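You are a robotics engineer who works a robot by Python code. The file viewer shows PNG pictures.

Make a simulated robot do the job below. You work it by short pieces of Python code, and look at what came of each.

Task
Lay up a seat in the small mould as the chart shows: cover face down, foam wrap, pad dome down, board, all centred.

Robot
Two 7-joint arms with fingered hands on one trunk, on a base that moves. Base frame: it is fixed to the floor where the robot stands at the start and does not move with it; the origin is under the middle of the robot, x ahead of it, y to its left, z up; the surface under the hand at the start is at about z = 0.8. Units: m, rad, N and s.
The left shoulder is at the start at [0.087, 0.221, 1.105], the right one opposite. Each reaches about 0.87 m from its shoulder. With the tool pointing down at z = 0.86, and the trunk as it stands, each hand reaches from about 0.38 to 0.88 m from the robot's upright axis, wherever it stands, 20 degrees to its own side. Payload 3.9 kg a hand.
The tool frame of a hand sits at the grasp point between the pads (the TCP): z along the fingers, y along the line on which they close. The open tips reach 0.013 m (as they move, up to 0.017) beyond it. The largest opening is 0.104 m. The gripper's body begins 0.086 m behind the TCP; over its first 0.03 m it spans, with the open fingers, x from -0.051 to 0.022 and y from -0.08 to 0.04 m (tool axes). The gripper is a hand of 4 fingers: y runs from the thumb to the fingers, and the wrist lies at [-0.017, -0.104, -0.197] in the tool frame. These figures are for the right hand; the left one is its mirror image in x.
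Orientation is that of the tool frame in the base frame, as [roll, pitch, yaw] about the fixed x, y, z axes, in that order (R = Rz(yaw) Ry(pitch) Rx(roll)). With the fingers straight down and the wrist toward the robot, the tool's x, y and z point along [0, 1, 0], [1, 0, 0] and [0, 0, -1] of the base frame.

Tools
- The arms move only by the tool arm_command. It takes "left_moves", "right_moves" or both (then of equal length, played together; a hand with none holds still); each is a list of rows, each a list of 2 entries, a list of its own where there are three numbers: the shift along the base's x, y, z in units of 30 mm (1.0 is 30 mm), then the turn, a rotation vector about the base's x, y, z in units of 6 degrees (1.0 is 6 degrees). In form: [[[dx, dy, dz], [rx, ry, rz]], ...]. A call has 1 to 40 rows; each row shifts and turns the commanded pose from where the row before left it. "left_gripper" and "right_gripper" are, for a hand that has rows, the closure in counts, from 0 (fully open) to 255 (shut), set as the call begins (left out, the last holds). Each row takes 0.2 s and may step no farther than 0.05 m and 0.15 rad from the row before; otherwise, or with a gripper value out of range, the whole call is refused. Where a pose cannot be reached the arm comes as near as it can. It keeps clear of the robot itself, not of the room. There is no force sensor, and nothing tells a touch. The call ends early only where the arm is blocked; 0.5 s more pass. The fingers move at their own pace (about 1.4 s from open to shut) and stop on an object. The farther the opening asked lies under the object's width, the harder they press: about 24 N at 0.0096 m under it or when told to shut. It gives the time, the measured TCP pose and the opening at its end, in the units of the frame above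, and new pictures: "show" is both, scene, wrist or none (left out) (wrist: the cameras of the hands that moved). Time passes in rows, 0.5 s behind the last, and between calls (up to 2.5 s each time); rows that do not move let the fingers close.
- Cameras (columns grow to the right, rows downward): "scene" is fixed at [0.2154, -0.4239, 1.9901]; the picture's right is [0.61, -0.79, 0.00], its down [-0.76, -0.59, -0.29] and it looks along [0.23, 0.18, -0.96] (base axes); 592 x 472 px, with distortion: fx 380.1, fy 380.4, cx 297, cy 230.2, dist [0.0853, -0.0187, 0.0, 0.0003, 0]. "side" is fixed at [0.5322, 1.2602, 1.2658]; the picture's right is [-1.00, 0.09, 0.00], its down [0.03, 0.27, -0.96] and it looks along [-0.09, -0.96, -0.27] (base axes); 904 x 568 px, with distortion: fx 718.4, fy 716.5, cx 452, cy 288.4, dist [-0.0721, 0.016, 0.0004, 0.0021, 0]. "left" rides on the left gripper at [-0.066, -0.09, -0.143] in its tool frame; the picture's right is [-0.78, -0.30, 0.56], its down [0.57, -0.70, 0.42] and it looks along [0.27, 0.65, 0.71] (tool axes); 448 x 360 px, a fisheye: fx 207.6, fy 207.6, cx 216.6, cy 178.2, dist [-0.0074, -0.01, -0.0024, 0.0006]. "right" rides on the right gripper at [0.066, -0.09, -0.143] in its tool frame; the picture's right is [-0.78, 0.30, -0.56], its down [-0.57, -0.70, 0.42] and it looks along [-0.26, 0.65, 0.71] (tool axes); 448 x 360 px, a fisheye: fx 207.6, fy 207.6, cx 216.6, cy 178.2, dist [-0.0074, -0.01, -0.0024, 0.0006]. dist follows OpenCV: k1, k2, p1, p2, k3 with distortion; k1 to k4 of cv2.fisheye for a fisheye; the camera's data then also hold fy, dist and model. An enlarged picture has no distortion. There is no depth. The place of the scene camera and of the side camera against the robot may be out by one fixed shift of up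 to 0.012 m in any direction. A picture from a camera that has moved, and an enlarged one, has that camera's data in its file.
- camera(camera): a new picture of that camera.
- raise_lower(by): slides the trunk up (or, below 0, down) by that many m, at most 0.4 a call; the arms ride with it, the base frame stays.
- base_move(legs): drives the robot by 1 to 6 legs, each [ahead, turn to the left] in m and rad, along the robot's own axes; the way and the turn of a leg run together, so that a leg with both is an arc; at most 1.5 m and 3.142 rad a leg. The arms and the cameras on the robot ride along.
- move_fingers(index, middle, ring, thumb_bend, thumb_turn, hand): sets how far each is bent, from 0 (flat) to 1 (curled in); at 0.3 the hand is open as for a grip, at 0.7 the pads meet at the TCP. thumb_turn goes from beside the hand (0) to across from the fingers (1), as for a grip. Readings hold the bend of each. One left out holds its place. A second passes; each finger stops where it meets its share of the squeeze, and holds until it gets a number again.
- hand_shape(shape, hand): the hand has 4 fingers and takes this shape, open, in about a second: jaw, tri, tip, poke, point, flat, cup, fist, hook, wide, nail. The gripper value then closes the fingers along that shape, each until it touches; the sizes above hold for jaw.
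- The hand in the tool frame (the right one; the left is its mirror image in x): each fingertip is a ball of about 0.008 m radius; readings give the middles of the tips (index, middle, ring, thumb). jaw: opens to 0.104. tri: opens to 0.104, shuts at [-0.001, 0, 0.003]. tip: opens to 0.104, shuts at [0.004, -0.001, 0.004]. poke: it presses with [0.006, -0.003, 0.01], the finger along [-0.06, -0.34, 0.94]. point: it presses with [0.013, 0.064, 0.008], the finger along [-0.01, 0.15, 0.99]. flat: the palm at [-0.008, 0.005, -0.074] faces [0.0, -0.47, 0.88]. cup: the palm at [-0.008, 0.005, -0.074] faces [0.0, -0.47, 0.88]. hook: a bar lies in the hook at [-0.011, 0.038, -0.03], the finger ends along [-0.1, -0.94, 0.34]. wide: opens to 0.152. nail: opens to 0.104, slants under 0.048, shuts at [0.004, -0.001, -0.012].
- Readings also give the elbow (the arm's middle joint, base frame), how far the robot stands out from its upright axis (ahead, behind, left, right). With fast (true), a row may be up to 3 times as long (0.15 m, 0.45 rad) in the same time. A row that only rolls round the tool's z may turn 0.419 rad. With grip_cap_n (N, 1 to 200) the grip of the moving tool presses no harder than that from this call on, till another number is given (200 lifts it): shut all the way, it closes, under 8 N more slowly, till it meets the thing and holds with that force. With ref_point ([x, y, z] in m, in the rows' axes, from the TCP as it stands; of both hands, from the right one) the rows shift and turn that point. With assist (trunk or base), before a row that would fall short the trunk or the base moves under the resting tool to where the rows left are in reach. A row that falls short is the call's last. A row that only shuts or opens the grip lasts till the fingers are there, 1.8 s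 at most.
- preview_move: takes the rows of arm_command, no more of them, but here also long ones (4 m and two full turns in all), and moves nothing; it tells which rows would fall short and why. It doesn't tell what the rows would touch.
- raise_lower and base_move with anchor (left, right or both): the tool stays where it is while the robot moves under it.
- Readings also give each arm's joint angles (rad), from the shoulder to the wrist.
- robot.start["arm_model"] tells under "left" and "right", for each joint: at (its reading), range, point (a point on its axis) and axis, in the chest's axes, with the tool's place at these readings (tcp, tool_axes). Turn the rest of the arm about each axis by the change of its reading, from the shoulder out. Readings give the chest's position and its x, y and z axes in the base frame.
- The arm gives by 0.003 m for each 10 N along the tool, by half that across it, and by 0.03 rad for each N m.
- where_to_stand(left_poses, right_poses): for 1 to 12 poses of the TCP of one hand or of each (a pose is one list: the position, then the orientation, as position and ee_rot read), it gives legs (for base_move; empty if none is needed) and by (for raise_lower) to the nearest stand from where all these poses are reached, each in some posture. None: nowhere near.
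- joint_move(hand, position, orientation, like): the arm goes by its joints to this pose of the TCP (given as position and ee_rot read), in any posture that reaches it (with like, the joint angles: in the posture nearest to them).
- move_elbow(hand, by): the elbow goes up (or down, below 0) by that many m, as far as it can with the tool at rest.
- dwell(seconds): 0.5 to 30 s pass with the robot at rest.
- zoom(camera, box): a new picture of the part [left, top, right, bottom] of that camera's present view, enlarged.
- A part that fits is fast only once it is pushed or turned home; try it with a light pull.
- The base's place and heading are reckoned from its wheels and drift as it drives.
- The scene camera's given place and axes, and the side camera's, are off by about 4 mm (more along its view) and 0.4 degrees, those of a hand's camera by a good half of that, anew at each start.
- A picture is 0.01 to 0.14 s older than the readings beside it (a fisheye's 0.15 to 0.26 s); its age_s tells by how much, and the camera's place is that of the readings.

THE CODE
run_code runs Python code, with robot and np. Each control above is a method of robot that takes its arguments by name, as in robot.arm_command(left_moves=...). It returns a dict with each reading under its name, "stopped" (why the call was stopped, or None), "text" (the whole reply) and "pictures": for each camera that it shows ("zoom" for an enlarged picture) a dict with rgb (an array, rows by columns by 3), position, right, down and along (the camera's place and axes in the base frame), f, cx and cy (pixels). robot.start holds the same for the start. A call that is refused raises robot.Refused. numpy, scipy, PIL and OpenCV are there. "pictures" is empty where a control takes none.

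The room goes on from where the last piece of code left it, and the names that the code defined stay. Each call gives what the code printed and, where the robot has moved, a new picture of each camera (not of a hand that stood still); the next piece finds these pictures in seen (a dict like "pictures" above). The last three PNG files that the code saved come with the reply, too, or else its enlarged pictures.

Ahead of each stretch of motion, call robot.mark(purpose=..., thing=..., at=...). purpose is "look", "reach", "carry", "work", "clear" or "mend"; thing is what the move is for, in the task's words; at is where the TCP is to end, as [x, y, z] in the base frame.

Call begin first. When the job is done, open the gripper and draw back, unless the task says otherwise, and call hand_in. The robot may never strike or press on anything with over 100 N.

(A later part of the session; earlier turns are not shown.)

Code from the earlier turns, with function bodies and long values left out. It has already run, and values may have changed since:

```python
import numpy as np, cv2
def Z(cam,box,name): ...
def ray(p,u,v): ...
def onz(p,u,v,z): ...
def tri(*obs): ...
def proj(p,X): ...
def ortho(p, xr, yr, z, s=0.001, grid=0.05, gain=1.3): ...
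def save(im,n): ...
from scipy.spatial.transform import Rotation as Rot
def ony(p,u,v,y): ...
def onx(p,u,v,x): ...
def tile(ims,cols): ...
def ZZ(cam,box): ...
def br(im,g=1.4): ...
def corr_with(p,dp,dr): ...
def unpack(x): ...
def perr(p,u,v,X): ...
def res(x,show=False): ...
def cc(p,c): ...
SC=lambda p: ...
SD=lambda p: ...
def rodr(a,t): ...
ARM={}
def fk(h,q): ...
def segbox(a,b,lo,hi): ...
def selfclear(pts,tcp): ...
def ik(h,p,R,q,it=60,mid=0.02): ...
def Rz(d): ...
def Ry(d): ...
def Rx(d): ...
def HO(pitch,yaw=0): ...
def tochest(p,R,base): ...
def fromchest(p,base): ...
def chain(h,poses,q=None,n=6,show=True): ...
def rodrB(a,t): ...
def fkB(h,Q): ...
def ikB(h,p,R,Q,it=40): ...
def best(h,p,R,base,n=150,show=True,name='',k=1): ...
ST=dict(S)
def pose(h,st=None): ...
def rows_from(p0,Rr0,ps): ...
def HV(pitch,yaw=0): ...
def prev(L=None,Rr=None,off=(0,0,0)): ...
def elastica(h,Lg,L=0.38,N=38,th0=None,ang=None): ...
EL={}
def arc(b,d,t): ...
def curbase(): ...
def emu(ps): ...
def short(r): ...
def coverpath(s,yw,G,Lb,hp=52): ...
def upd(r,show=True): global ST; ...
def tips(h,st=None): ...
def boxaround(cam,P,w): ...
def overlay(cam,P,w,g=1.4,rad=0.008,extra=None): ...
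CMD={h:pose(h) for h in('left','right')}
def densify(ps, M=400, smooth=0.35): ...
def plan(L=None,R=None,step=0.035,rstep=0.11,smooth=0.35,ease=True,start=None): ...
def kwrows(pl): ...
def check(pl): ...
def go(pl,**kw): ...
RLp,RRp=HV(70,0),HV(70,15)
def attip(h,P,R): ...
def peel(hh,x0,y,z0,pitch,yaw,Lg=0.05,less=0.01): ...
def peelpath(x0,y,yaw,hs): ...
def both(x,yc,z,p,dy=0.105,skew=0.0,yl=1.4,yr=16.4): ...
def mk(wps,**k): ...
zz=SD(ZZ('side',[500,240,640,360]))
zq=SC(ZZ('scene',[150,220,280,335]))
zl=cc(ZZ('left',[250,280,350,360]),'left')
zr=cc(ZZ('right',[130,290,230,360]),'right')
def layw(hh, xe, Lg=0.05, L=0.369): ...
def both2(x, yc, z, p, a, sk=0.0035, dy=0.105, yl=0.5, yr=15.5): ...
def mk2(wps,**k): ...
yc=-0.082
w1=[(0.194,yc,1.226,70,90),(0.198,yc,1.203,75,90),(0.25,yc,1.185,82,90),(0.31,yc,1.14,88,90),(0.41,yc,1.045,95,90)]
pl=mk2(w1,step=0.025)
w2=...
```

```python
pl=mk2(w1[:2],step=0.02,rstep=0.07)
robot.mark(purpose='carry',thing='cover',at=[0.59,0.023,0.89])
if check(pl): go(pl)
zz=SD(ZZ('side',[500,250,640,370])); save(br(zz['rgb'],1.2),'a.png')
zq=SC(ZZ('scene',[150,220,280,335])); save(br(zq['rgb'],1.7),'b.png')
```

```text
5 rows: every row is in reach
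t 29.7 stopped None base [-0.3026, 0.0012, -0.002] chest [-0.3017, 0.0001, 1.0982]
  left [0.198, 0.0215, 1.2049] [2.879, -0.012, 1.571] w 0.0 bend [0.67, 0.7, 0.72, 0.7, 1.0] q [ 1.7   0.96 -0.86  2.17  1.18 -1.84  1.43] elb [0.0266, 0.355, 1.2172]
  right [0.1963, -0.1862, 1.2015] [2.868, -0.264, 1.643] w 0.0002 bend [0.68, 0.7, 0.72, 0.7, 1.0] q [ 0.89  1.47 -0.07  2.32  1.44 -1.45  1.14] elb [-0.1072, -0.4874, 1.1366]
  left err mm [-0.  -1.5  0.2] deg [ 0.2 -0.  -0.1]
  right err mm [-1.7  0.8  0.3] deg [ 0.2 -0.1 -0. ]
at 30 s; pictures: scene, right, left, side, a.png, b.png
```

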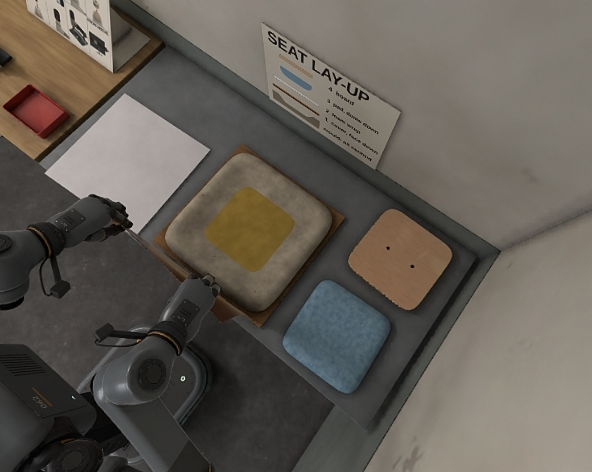

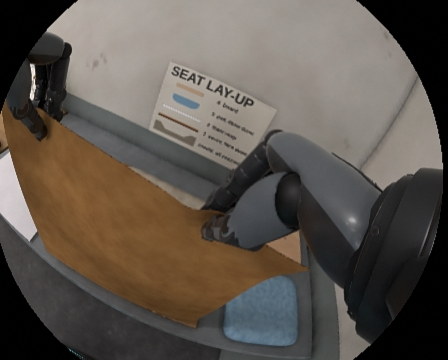

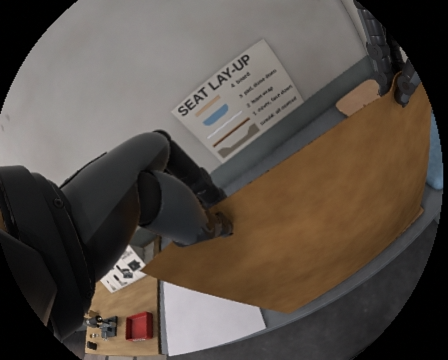

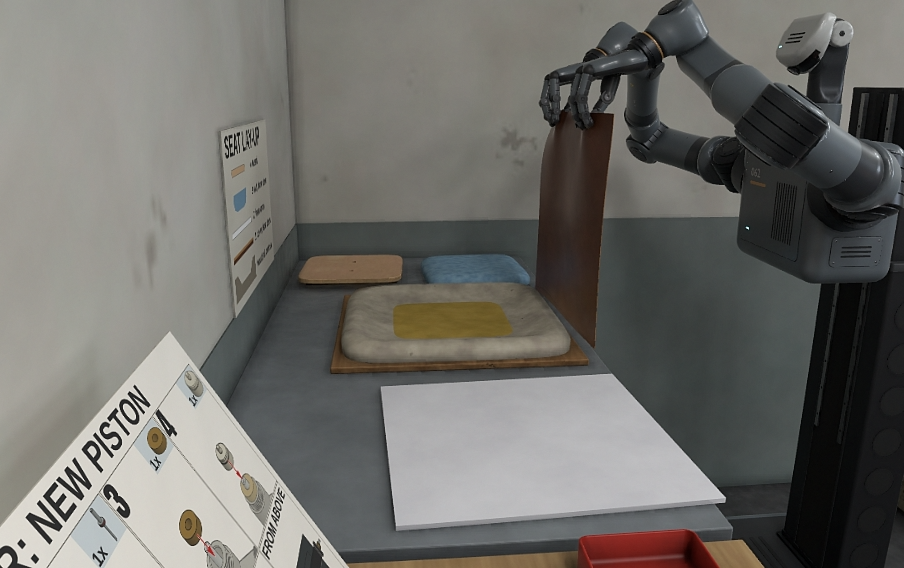

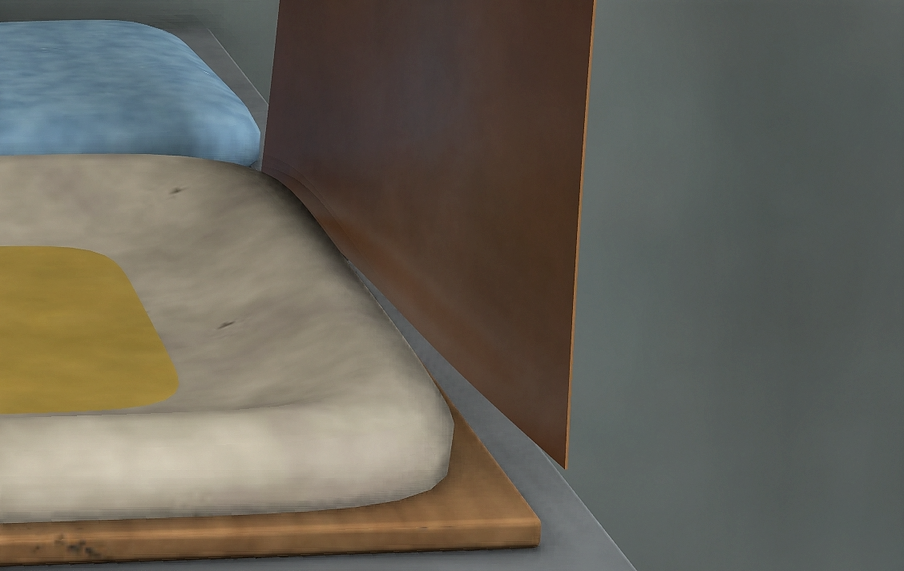

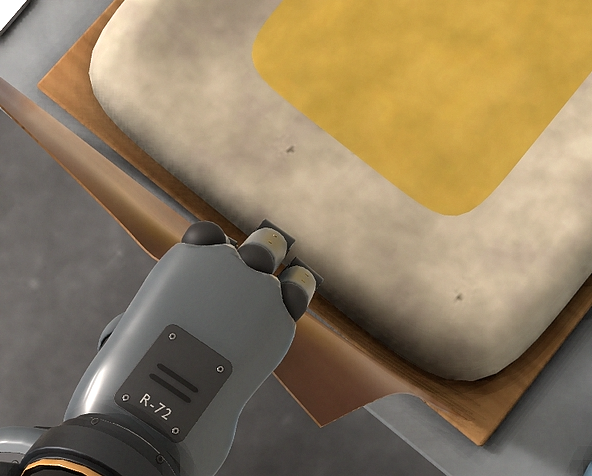

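```python
pl=mk2([(0.25,yc,1.19,82,90),(0.315,yc,1.14,88,90),(0.41,yc,1.045,95,90)],step=0.028)
robot.mark(purpose='carry',thing='cover',at=[0.59,0.023,0.89])
if check(pl): go(pl)
zz=SD(ZZ('side',[320,170,640,390])); save(br(zz['rgb'],1.2),'a.png')
zq=SC(ZZ('scene',[140,130,360,340])); save(ortho(zq,(0.13,0.7),(-0.35,0.2),0.843,0.0007),'b.png')
```

```text
11 rows: every row is in reach
t 32.9 stopped None base [-0.3026, 0.0012, -0.002] chest [-0.3028, 0.0009, 1.0975]
  left [0.4082, 0.0211, 1.0468] [-3.051, -0.008, 1.566] w 0.0 bend [0.66, 0.7, 0.72, 0.7, 1.0] q [ 1.62  0.6  -1.14  1.25  1.18 -1.45  0.97] elb [0.0716, 0.2688, 1.1574]
  right [0.4084, -0.1858, 1.042] [-3.052, -0.27, 1.553] w 0.0002 bend [0.69, 0.7, 0.72, 0.7, 1.0] q [ 1.21  0.93 -0.69  1.45  1.24 -1.39  0.77] elb [0.027, -0.3846, 1.0946]
  left err mm [-1.8 -1.9  0. ] deg [-0.   0.2 -0.2]
  right err mm [-1.6  1.2 -1.2] deg [ 0.  -0.1  0.4]
at 33 s; pictures: scene, right, left, side, a.png, b.png
```

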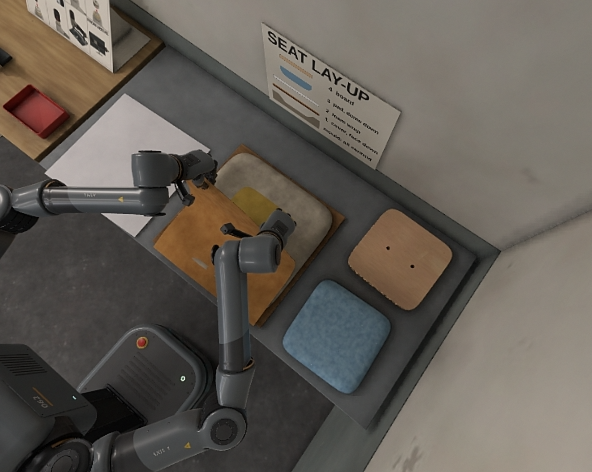

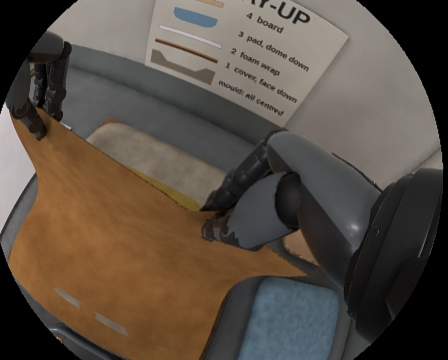

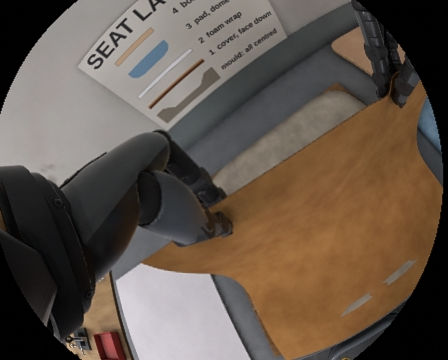

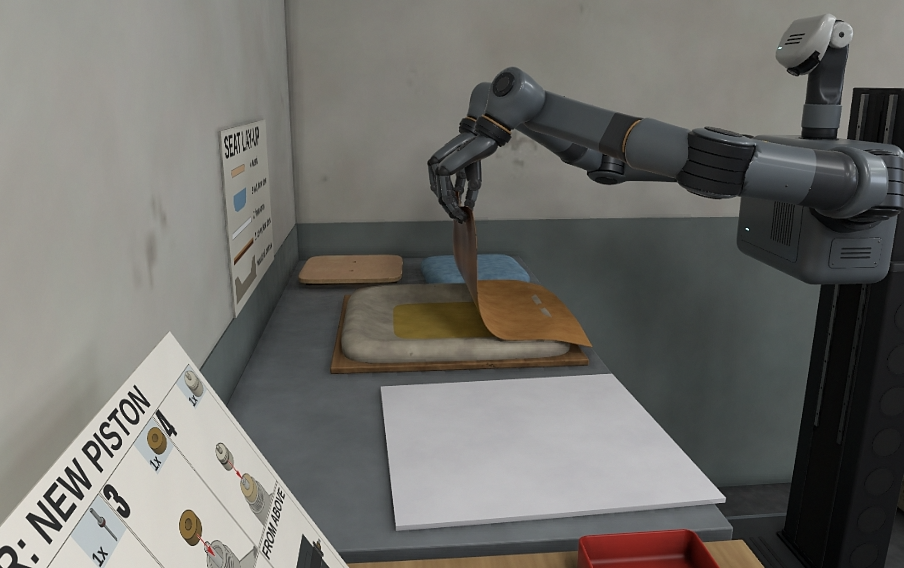

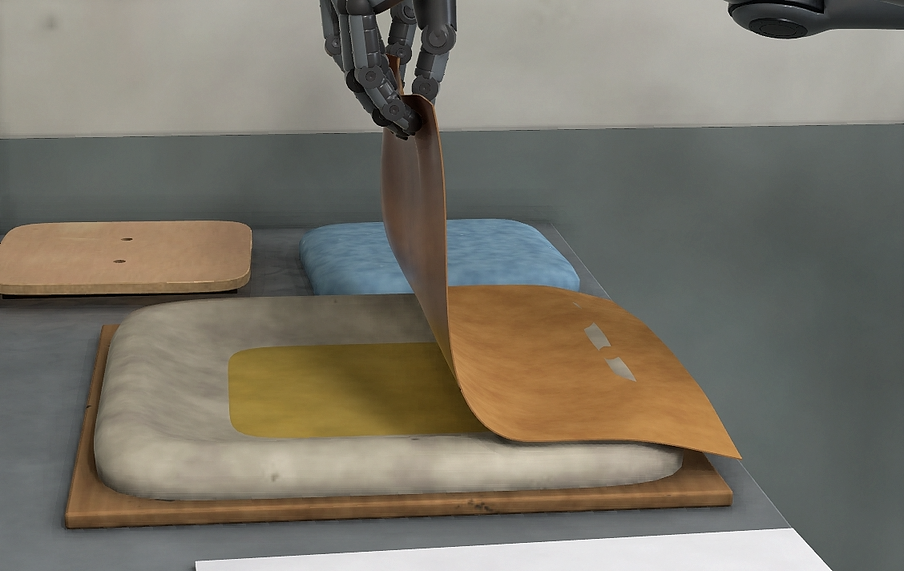

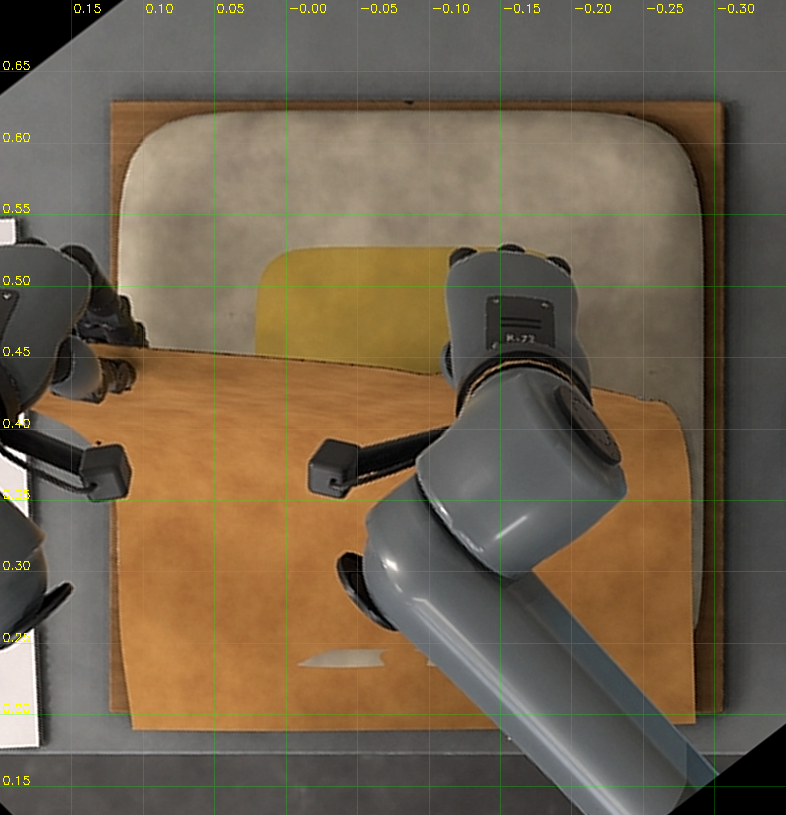

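```python
robot.mark(purpose='carry',thing='cover',at=[0.59,0.023,0.89])
r=upd(robot.base_move(legs=[[0.23,0]],anchor='both')); print(r['text'][:300])
for h in CMD:
    p,R=pose(h); print(h,np.round((p-CMD[h][0])*1000,1),np.round(np.degrees(Rot.from_matrix(R@CMD[h][1].T).as_rotvec()),1))
z1,i1=overlay('scene',np.r_[tips('left'),tips('right')],150); z3,i3=overlay('side',np.r_[tips('left'),tips('right')],130,1.3)
save(i1,'a.png'); save(i3,'b.png')
```

```text
t 38.5 stopped None base [-0.0759, 0.0028, 0.003] chest [-0.0769, 0.0008, 1.0994]
  left [0.405, 0.0234, 1.0476] [-3.054, -0.009, 1.571] w 0.0 bend [0.66, 0.7, 0.72, 0.7, 1.0] q [ 1.46  0.95 -0.96  2.25  1.27 -1.77  1.52] elb [0.2617, 0.3703, 1.1529]
  right [0.4052, -0.1851, 1.0428] [-3.056, -0.273, 1.556] w 0.0002 bend [0.69, 0.7, 0.72, 0.7, 1.0] q [ 0.61  1.52 -0.18  2.41  1.5  -1.35  1.17] elb [0.0905, -0.4985, 1.1169]
time_s: 38.5
left_position: [0.405, 0.0234, 1.0476]
left_ee_rot: [-3.054, -0.009, 1.571]
left_grip_width: 0.0
left_shape: jaw
left_bend: [0.66, 0.7, 0.72, 0.7, 1.0]
left_fingertips: [[-0.0076, 0.007, 0.005], [0.0108, 0.0051, 0.0057], [0.0292, -0.0001, 0.0012], [0.0004, -0.0086, 0.0047]]
left_joint a
left [-5.   0.4  0.9] [0.  0.  0.1]
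right [-4.8  1.9 -0.5] [ 0.2 -0.3  0.5]
at 39 s; pictures: scene, left, side, a.png, b.png
```

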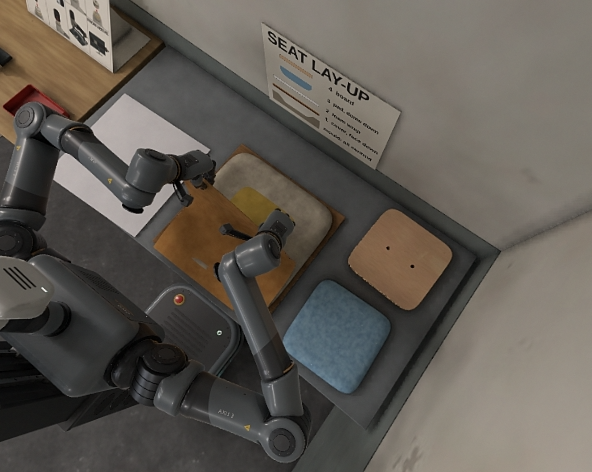

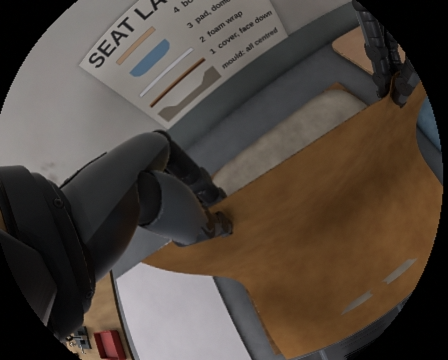

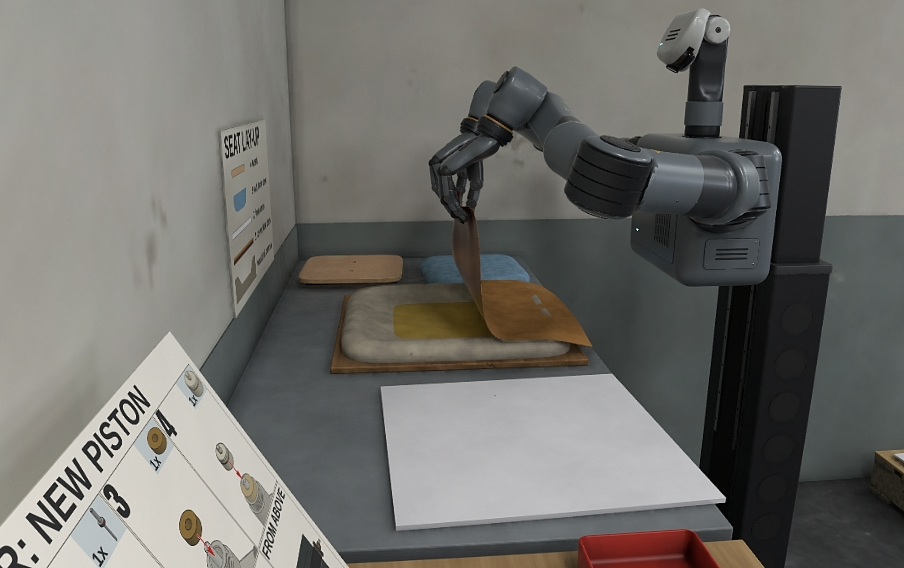

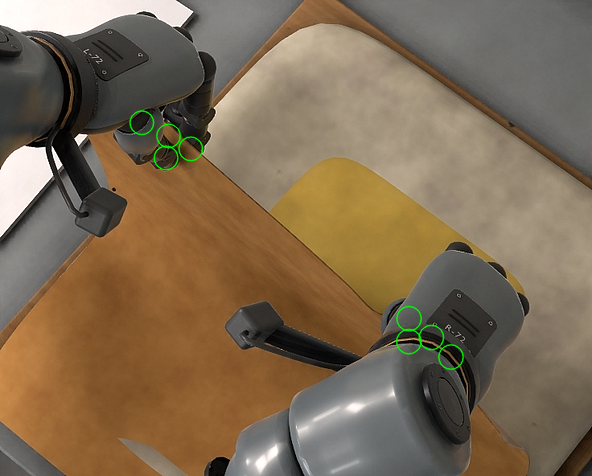

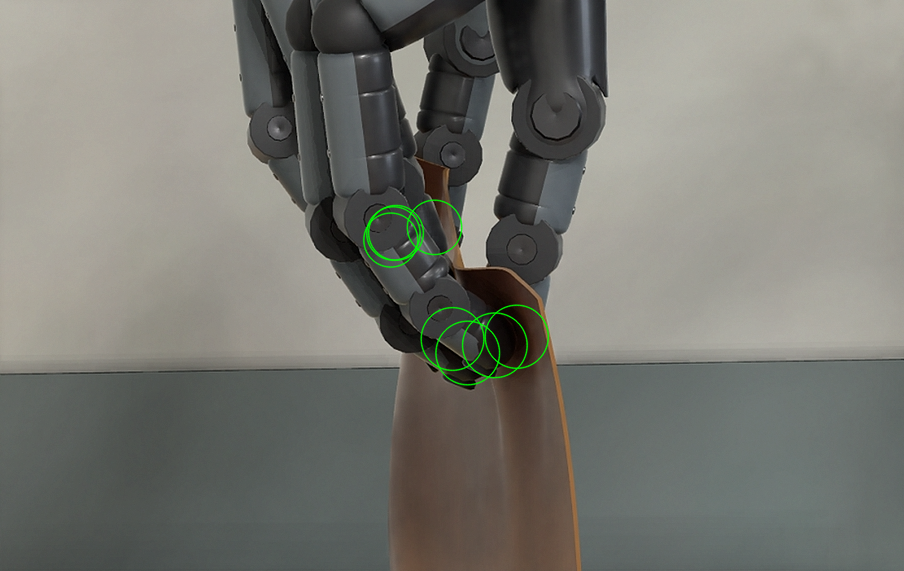

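```python
CMD={h:pose(h) for h in CMD}
pl=mk2([(0.465,yc,0.995,101,90),(0.515,yc,0.945,108,75),(0.555,yc,0.90,114,50),(0.578,yc,0.882,116,30)],step=0.028)
robot.mark(purpose='carry',thing='cover',at=pl['left'][-1][0].tolist())
if check(pl): go(pl)
def look_mould(z=0.843):
    global zz,zq
    zz=SD(ZZ('side',[320,230,610,390])); save(br(zz['rgb'],1.2),'a.png')
    zq=SC(ZZ('scene',[140,130,360,340])); save(ortho(zq,(0.15,0.69),(-0.35,0.19),z,0.0006),'b.png')
look_mould()
```

```text
10 rows: every row is in reach
t 41.2 stopped None base [-0.076, 0.0028, 0.003] chest [-0.0746, 0.0001, 1.1009]
  left [0.5788, 0.0232, 0.8838] [-2.684, -0.006, 1.565] w 0.0 bend [0.66, 0.7, 0.72, 0.7, 1.0] q [ 1.4   0.5  -1.17  1.21  1.29 -1.5   0.95] elb [0.2992, 0.2629, 1.091]
  right [0.5788, -0.1865, 0.88] [-2.669, -0.24, 1.446] w 0.0002 bend [0.69, 0.71, 0.72, 0.7, 1.0] q [ 1.03  0.87 -0.78  1.43  1.33 -1.46  0.79] elb [0.2421, -0.386, 1.041]
  left err mm [-0.7  0.2  0.9] deg [-0.1  0.2 -0.1]
  right err mm [ 2.3  0.5 -1.1] deg [-0.1  0.2 -0.2]
at 41 s; pictures: scene, right, left, side, a.png, b.png
```

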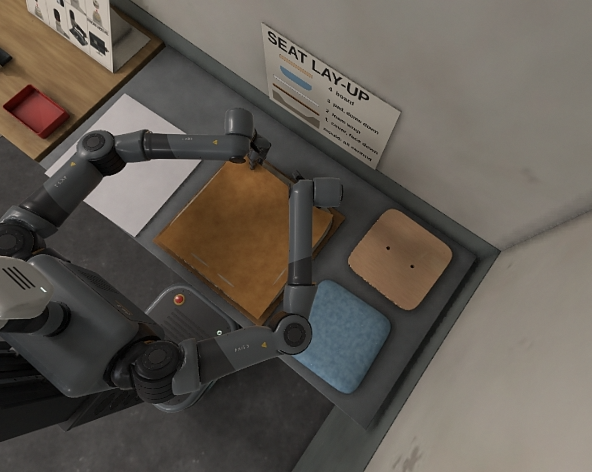

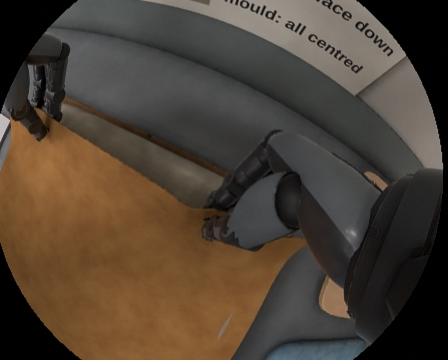

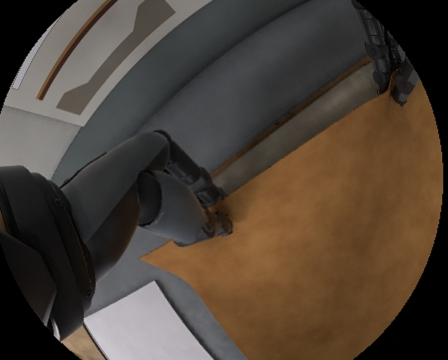

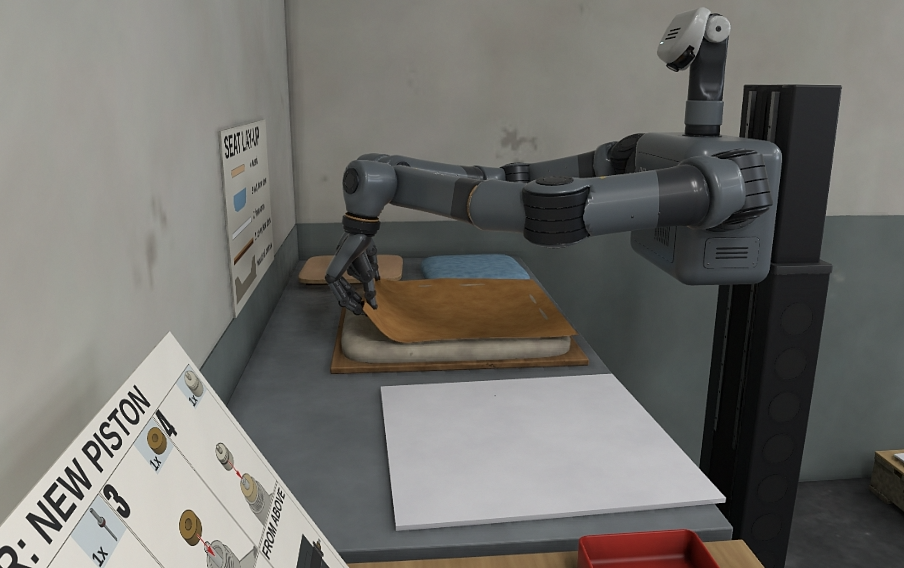

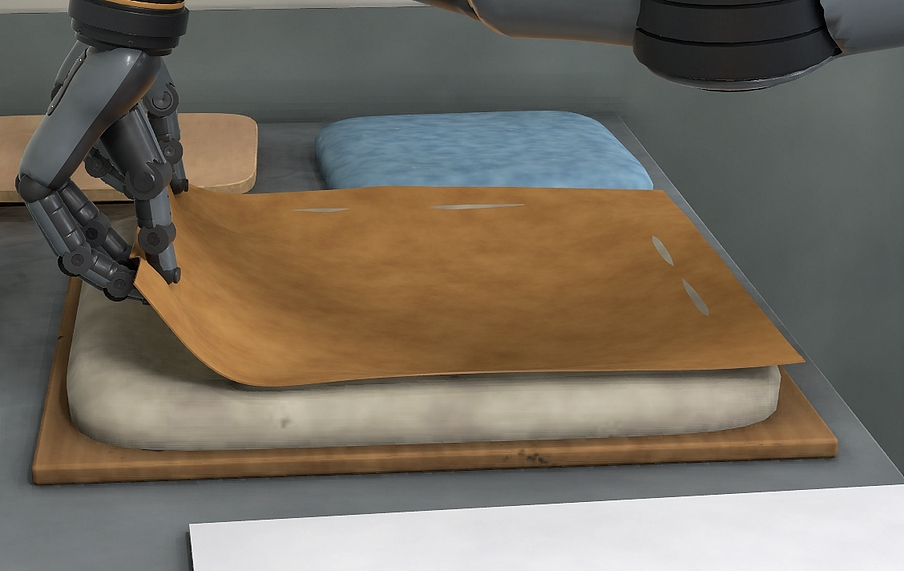

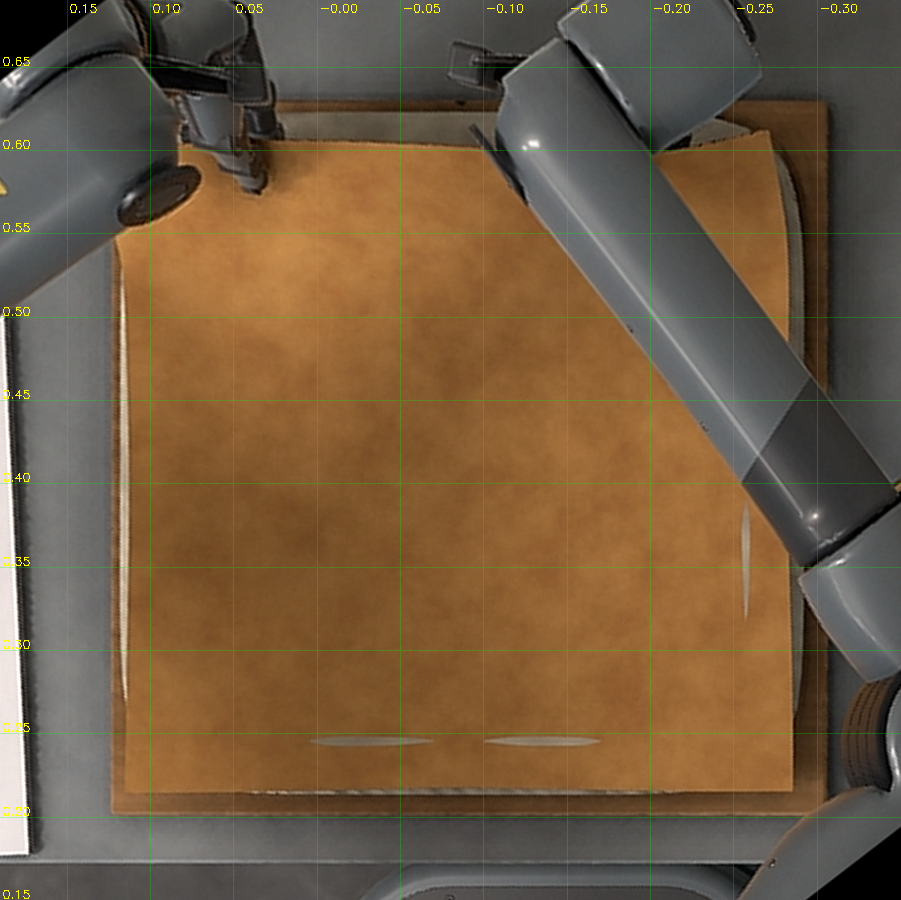

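```python
pl={h:[(CMD[h][0]+np.array([0.0045,0.002,0])*k,CMD[h][1]) for k in(1,2)] for h in CMD}
robot.mark(purpose='carry',thing='cover',at=pl['left'][-1][0].tolist())
if check(pl): go(pl)
look_mould(0.845)
```

```text
2 rows: every row is in reach
t 41.9 stopped None base [-0.076, 0.0028, 0.003] chest [-0.0743, 0.0002, 1.1009]
  left [0.5875, 0.0257, 0.8823] [-2.684, -0.006, 1.563] w 0.0 bend [0.66, 0.7, 0.72, 0.7, 1.0] q [ 1.4   0.49 -1.17  1.16  1.29 -1.49  0.92] elb [0.2993, 0.2547, 1.0885]
  right [0.5865, -0.1819, 0.8812] [-2.673, -0.238, 1.449] w 0.0002 bend [0.69, 0.71, 0.72, 0.7, 1.0] q [ 1.05  0.84 -0.79  1.38  1.32 -1.46  0.78] elb [0.2482, -0.3754, 1.0452]
  left err mm [-1.  -1.3 -0.6] deg [-0.1  0.2 -0.2]
  right err mm [1.  1.1 0.1] deg [-0.3  0.  -0. ]
at 42 s; pictures: scene, right, left, side, a.png, b.png
```

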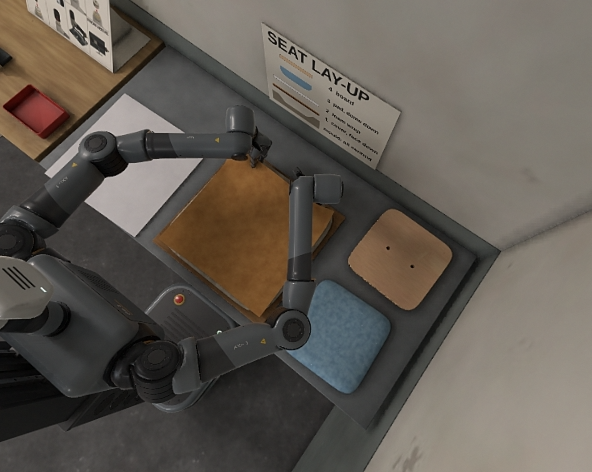

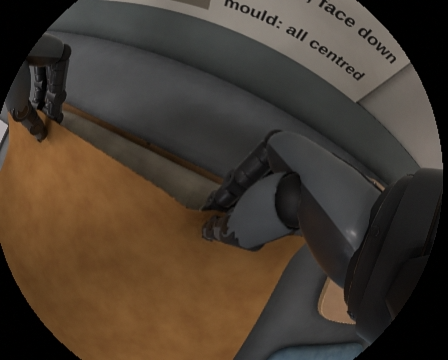

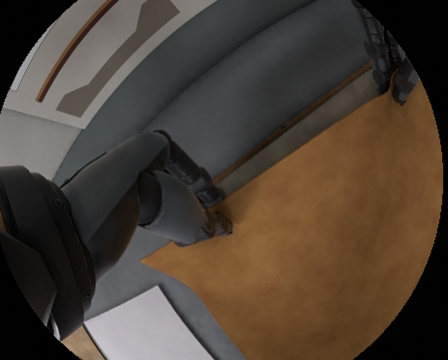

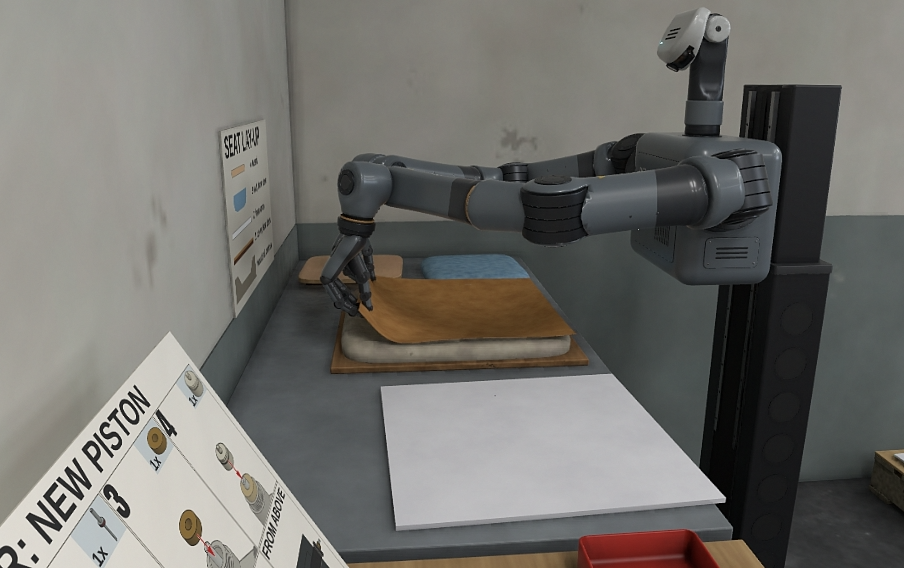

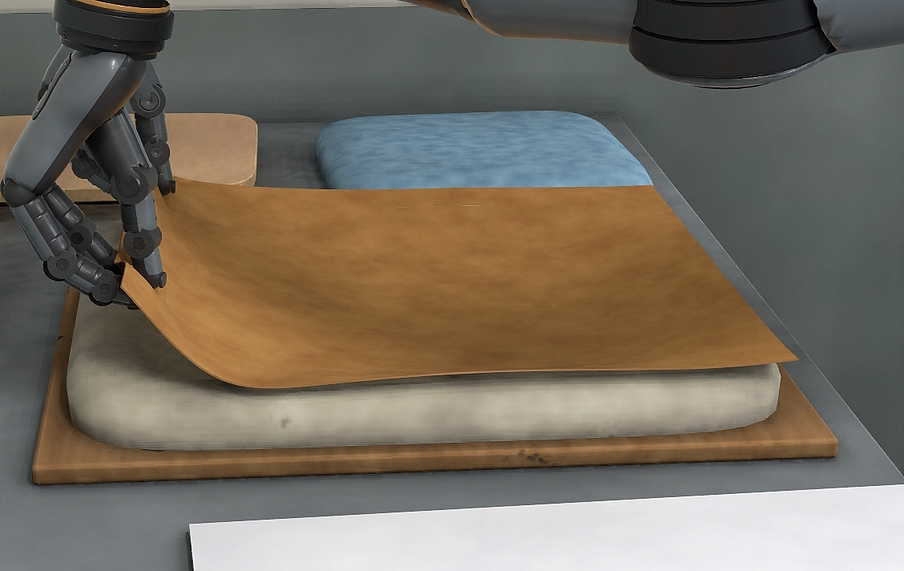

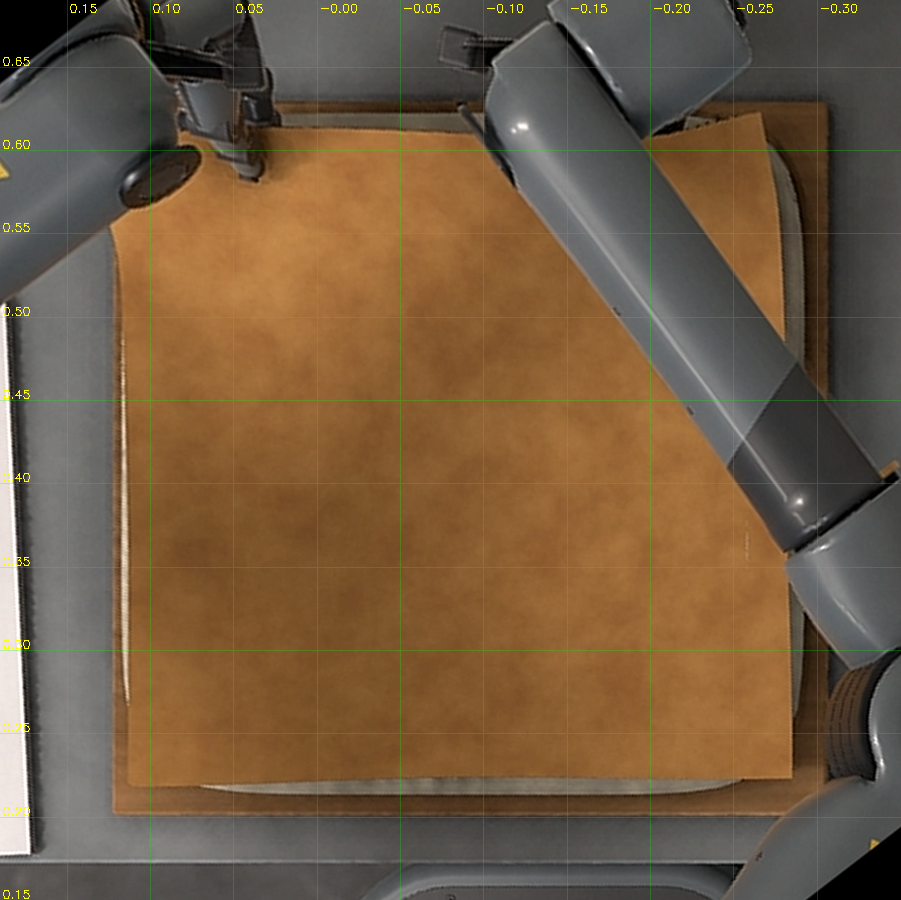

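```python
pl={h:[(CMD[h][0]+np.array(d),CMD[h][1]) for d in((0.0,0,0.0005),(0.001,0,0.002),(0.002,0,0.005),(0.003,0,0.008),(0.004,0,0.011),(0.006,0,0.016))] for h in CMD}
WL0,WR0=np.array([0.235,0.4815,0.814]),np.array([0.240,0.2815,0.814])
tl_,tr_=attip('left',WL0+[0.225,0,0.11],RLp),attip('right',WR0+[0.225,0,0.11],RRp)
p2=plan(L=[(pl['left'][-1][0]+[-0.015,0.02,0.07],HO(105,0)),tl_],R=[(pl['right'][-1][0]+[-0.015,0.02,0.07],HO(105,15)),tr_],start={h:pl[h][-1] for h in pl},step=0.045)
for h in pl: pl[h]+=p2[h]
robot.mark(purpose='clear',thing='cover',at=tl_[0].tolist())
if check(pl): go(pl,left_gripper=0,right_gripper=0)
look_mould(0.845)
```

```text
19 rows: every row is in reach
t 51.4 stopped None base [-0.076, 0.0028, 0.003] chest [-0.0752, 0.0001, 1.0992]
  left [0.403, 0.4818, 0.906] [2.798, 0.003, 1.573] w 0.0968 bend [0.3, 0.3, 0.3, 0.36, 0.98] q [ 1.49  2.28 -2.13  2.1  -0.16 -0.    1.77] elb [-0.08, 0.484, 1.1914]
  right [0.4116, 0.2678, 0.9059] [2.79, 0.002, 1.827] w 0.1039 bend [0.3, 0.3, 0.3, 0.3, 0.97] q [ 1.35  0.05 -1.4   1.62  0.28 -1.54  1.62] elb [0.2856, -0.138, 1.0308]
  left err mm [-0.2 -0.4 -1. ] deg [-0.2  0.3  0.1]
  right err mm [ 1.5  1.5 -0.8] deg [-0.1 -0.2 -0.3]
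at 52 s; pictures: scene, right, left, side, a.png, b.png
```

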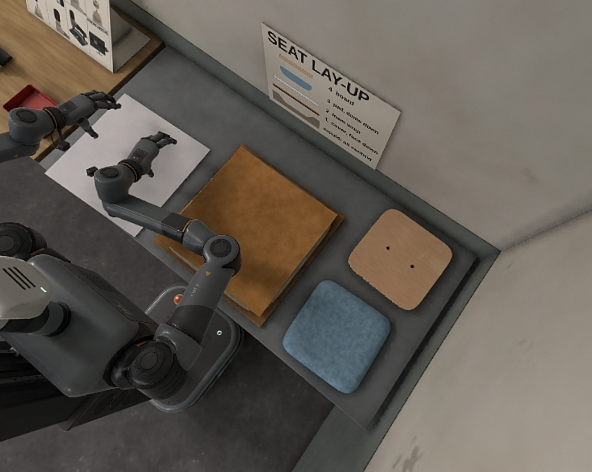

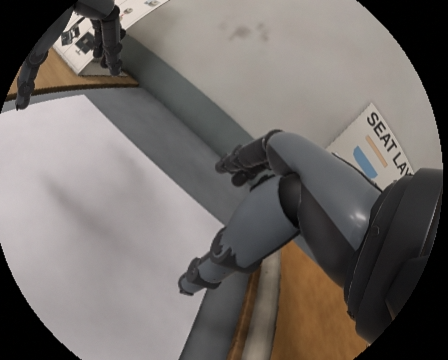

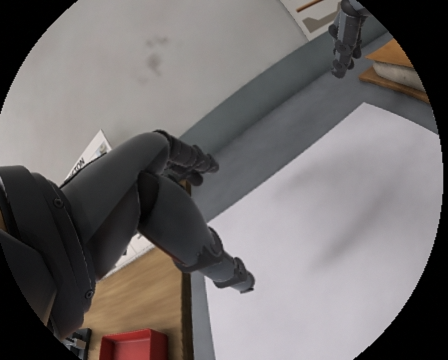

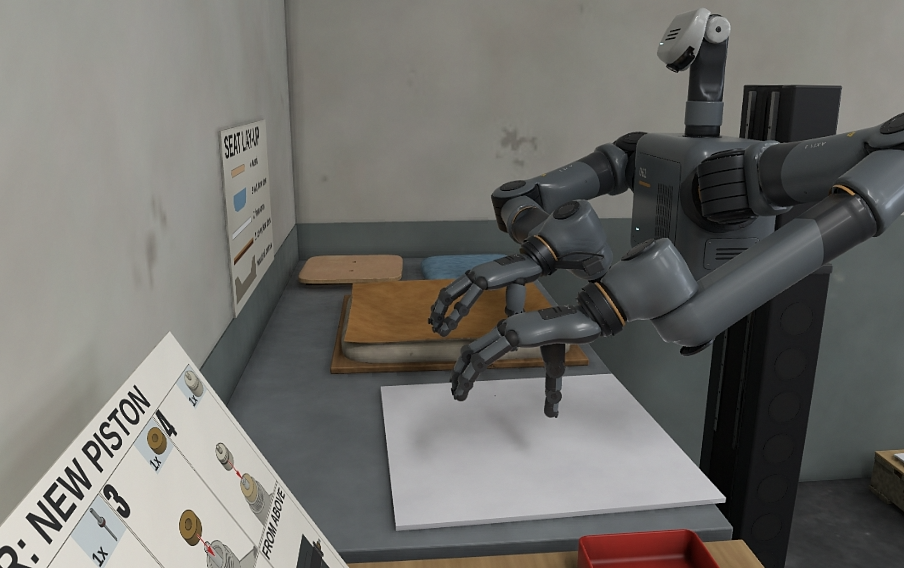

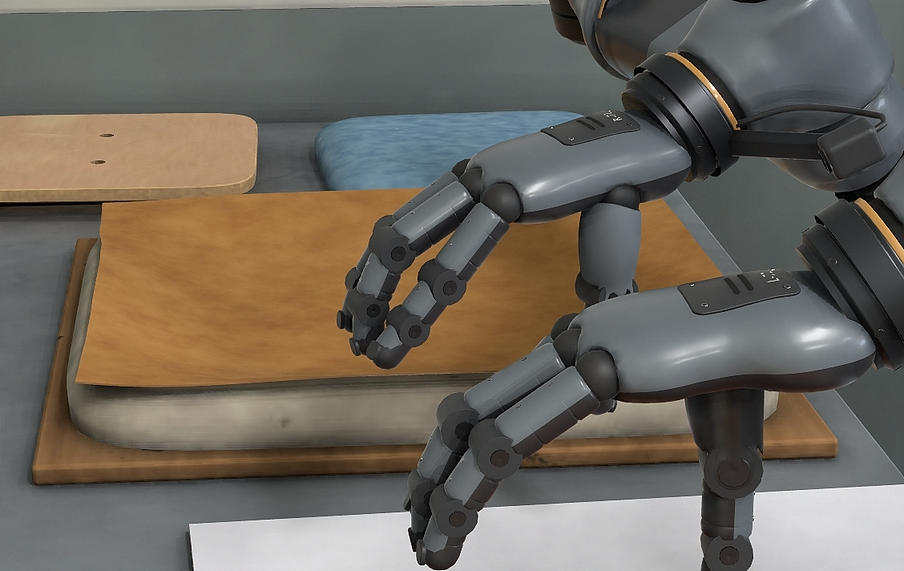

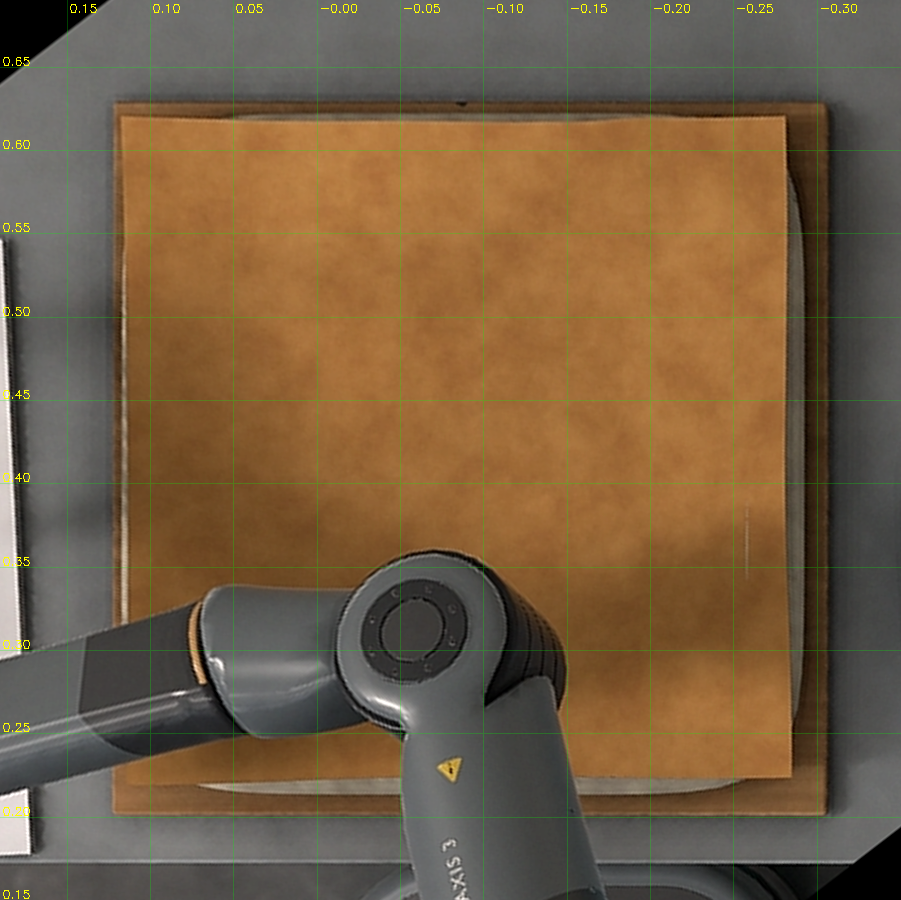

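```python
def wrappath(s,yw,G):
    y1=0.3815+s*.10; y2=-0.082+s*.10
    return [((0.18,y1-0.015*(s<0),0.80),HV(70,yw),G),((0.135,y1-0.015*(s<0),0.79),HV(70,yw),G),((0.15,y1,0.808),HV(35,yw),G),((0.18,y1,0.9),HO(45,yw),G),((0.28,y1,1.03),HO(52,yw),G),((0.39,y1,1.13),HO(54,yw),G),((0.40,y1-0.06,1.21),HO(54,yw),G),
    ((0.55,y2,1.22),HO(56,yw),G),((0.5,y2,1.16),HO(55,yw),G),((0.35,y2,1.03),HO(52,yw),G),((0.27,y2,0.92),HO(45,yw),G),((0.25,y2,0.87),HO(35,yw),G),((0.2,y2,0.87),HO(35,yw),G)]
cb=curbase()
for bx in(-0.3,-0.28,-0.26,-0.24):
    G=(bx,0,0,cb[3])
    r=prev(emu(wrappath(1,0,G)),emu(wrappath(-1,15,G))); print(bx,short(r))
zw=SC(ZZ('scene',[30,70,250,260])); save(ortho(zw,(0.05,0.67),(0.1,0.7),0.806,0.0008),'a.png')
```

```text
-0.3 left hand would fall short: row 1, 2, 3, 4, 5, 8, 9, 10, 11, 12, 13 (row 1: joint 3 at its end (1 is at the shoulder); short by 0.059 m and 0.0 rad
-0.28 left hand would fall short: row 1, 2, 3, 4, 5, 8, 9, 10, 11, 12, 13 (row 1: joint 3 at its end (1 is at the shoulder); short by 0.058 m and 0.0 rad
-0.26 left hand would fall short: row 1, 2, 3, 4, 5, 7, 8, 9, 10, 11, 12, 13 (row 1: joint 3 at its end (1 is at the shoulder); short by 0.056 m and 0.0 rad
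-0.24 left hand would fall short: row 1, 2, 3, 4, 5, 8, 9, 10, 11, 12, 13 (row 1: joint 3 at its end (1 is at the shoulder); short by 0.058 m and 0.0 rad
at 55 s; pictures: scene, side, a.png
```

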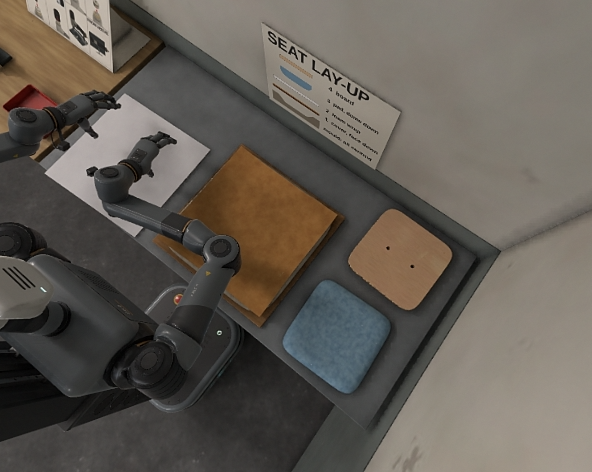

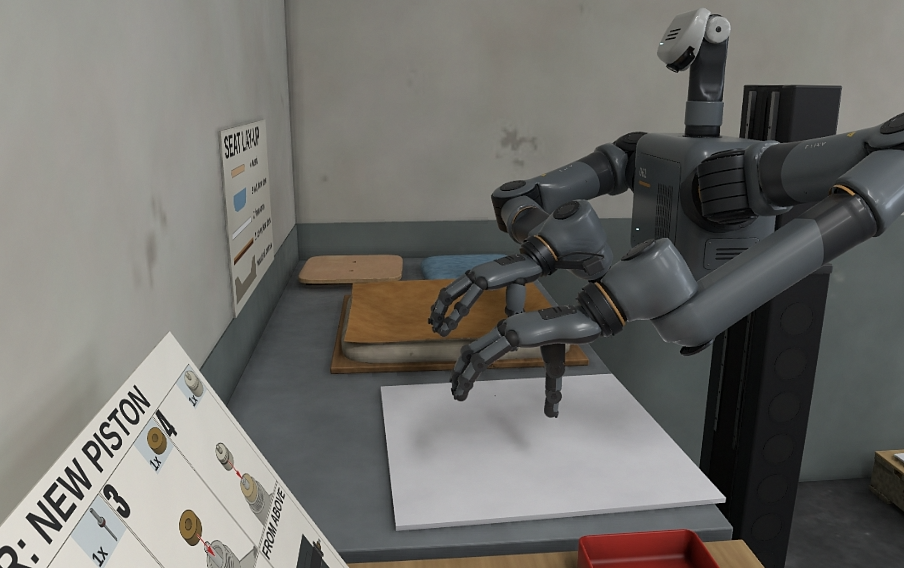

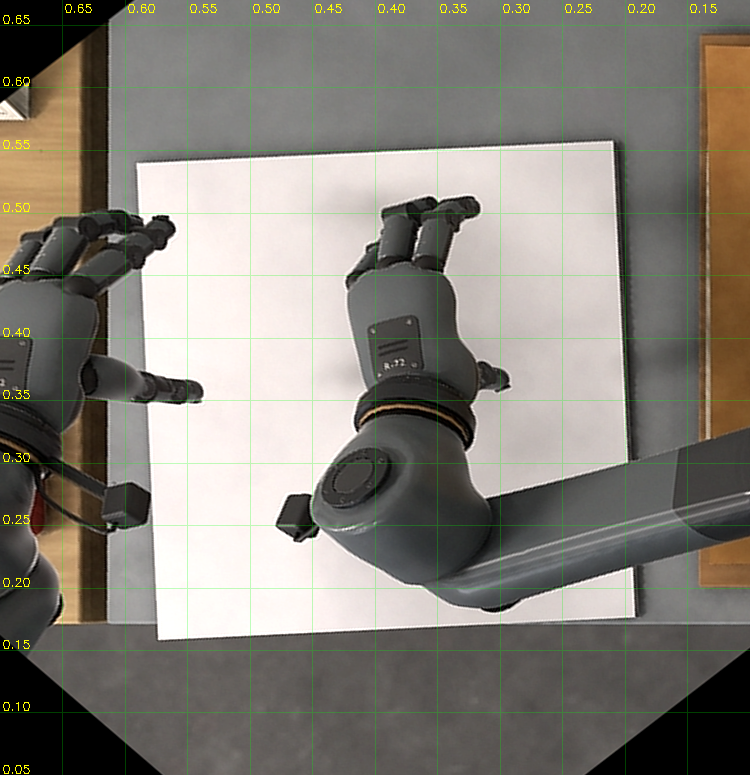

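```python
def selfmotion(h,q,sgn,n=400):
    q=np.array(q,float); p0,Rr0,pts,axs=fk(h,q); lo,hi=ARM[h]['lim'].T; prevn=None; out=[]
    for k in range(n):
        t,Rc,pts,axs=fk(h,q); J=np.vstack([np.cross(axs,t-pts).T,0.3*axs.T])
        nv=np.linalg.svd(J)[2][-1]
        if prevn is None:
            dz=(fk(h,q+0.01*nv)[2][3]-pts[3])[2]; nv=nv*np.sign(dz)*sgn
        elif nv@prevn<0: nv=-nv
        prevn=nv; e=np.r_[p0-t,0.3*Rot.from_matrix(Rr0@Rc.T).as_rotvec()]
        q=q+0.03*nv+np.linalg.pinv(J,1e-3)@e; out.append((q.copy(),pts[3]))
        if (q<lo).any() or (q>hi).any(): break
    return out
o=selfmotion('left',ST['left_joint angles'],-1)
for q,e in o[::12]+[o[-1]]: print(np.round(q,2),np.round(e+[0,0,1.098],3))
```

```text
[ 1.49  2.28 -2.13  2.1  -0.18  0.    1.79] [-0.003  0.483  1.189]
[ 1.52  2.28 -2.14  2.05 -0.43  0.05  2.04] [-0.002  0.484  1.187]
[ 1.6   2.29 -2.17  2.   -0.67  0.1   2.27] [-0.003  0.485  1.182]
[ 1.72  2.31 -2.24  1.97 -0.92  0.16  2.49] [-0.007  0.486  1.171]
[ 1.89  2.35 -2.33  1.93 -1.14  0.25  2.66] [-0.012  0.486  1.152]
[ 2.1   2.43 -2.43  1.91 -1.34  0.36  2.77] [-0.019  0.484  1.121]
[ 2.32  2.57 -2.5   1.89 -1.53  0.52  2.82] [-0.025  0.477  1.076]
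[ 2.32  2.57 -2.5   1.89 -1.53  0.52  2.82] [-0.025  0.477  1.076]
at 55 s; pictures: none, as the robot has not moved
```

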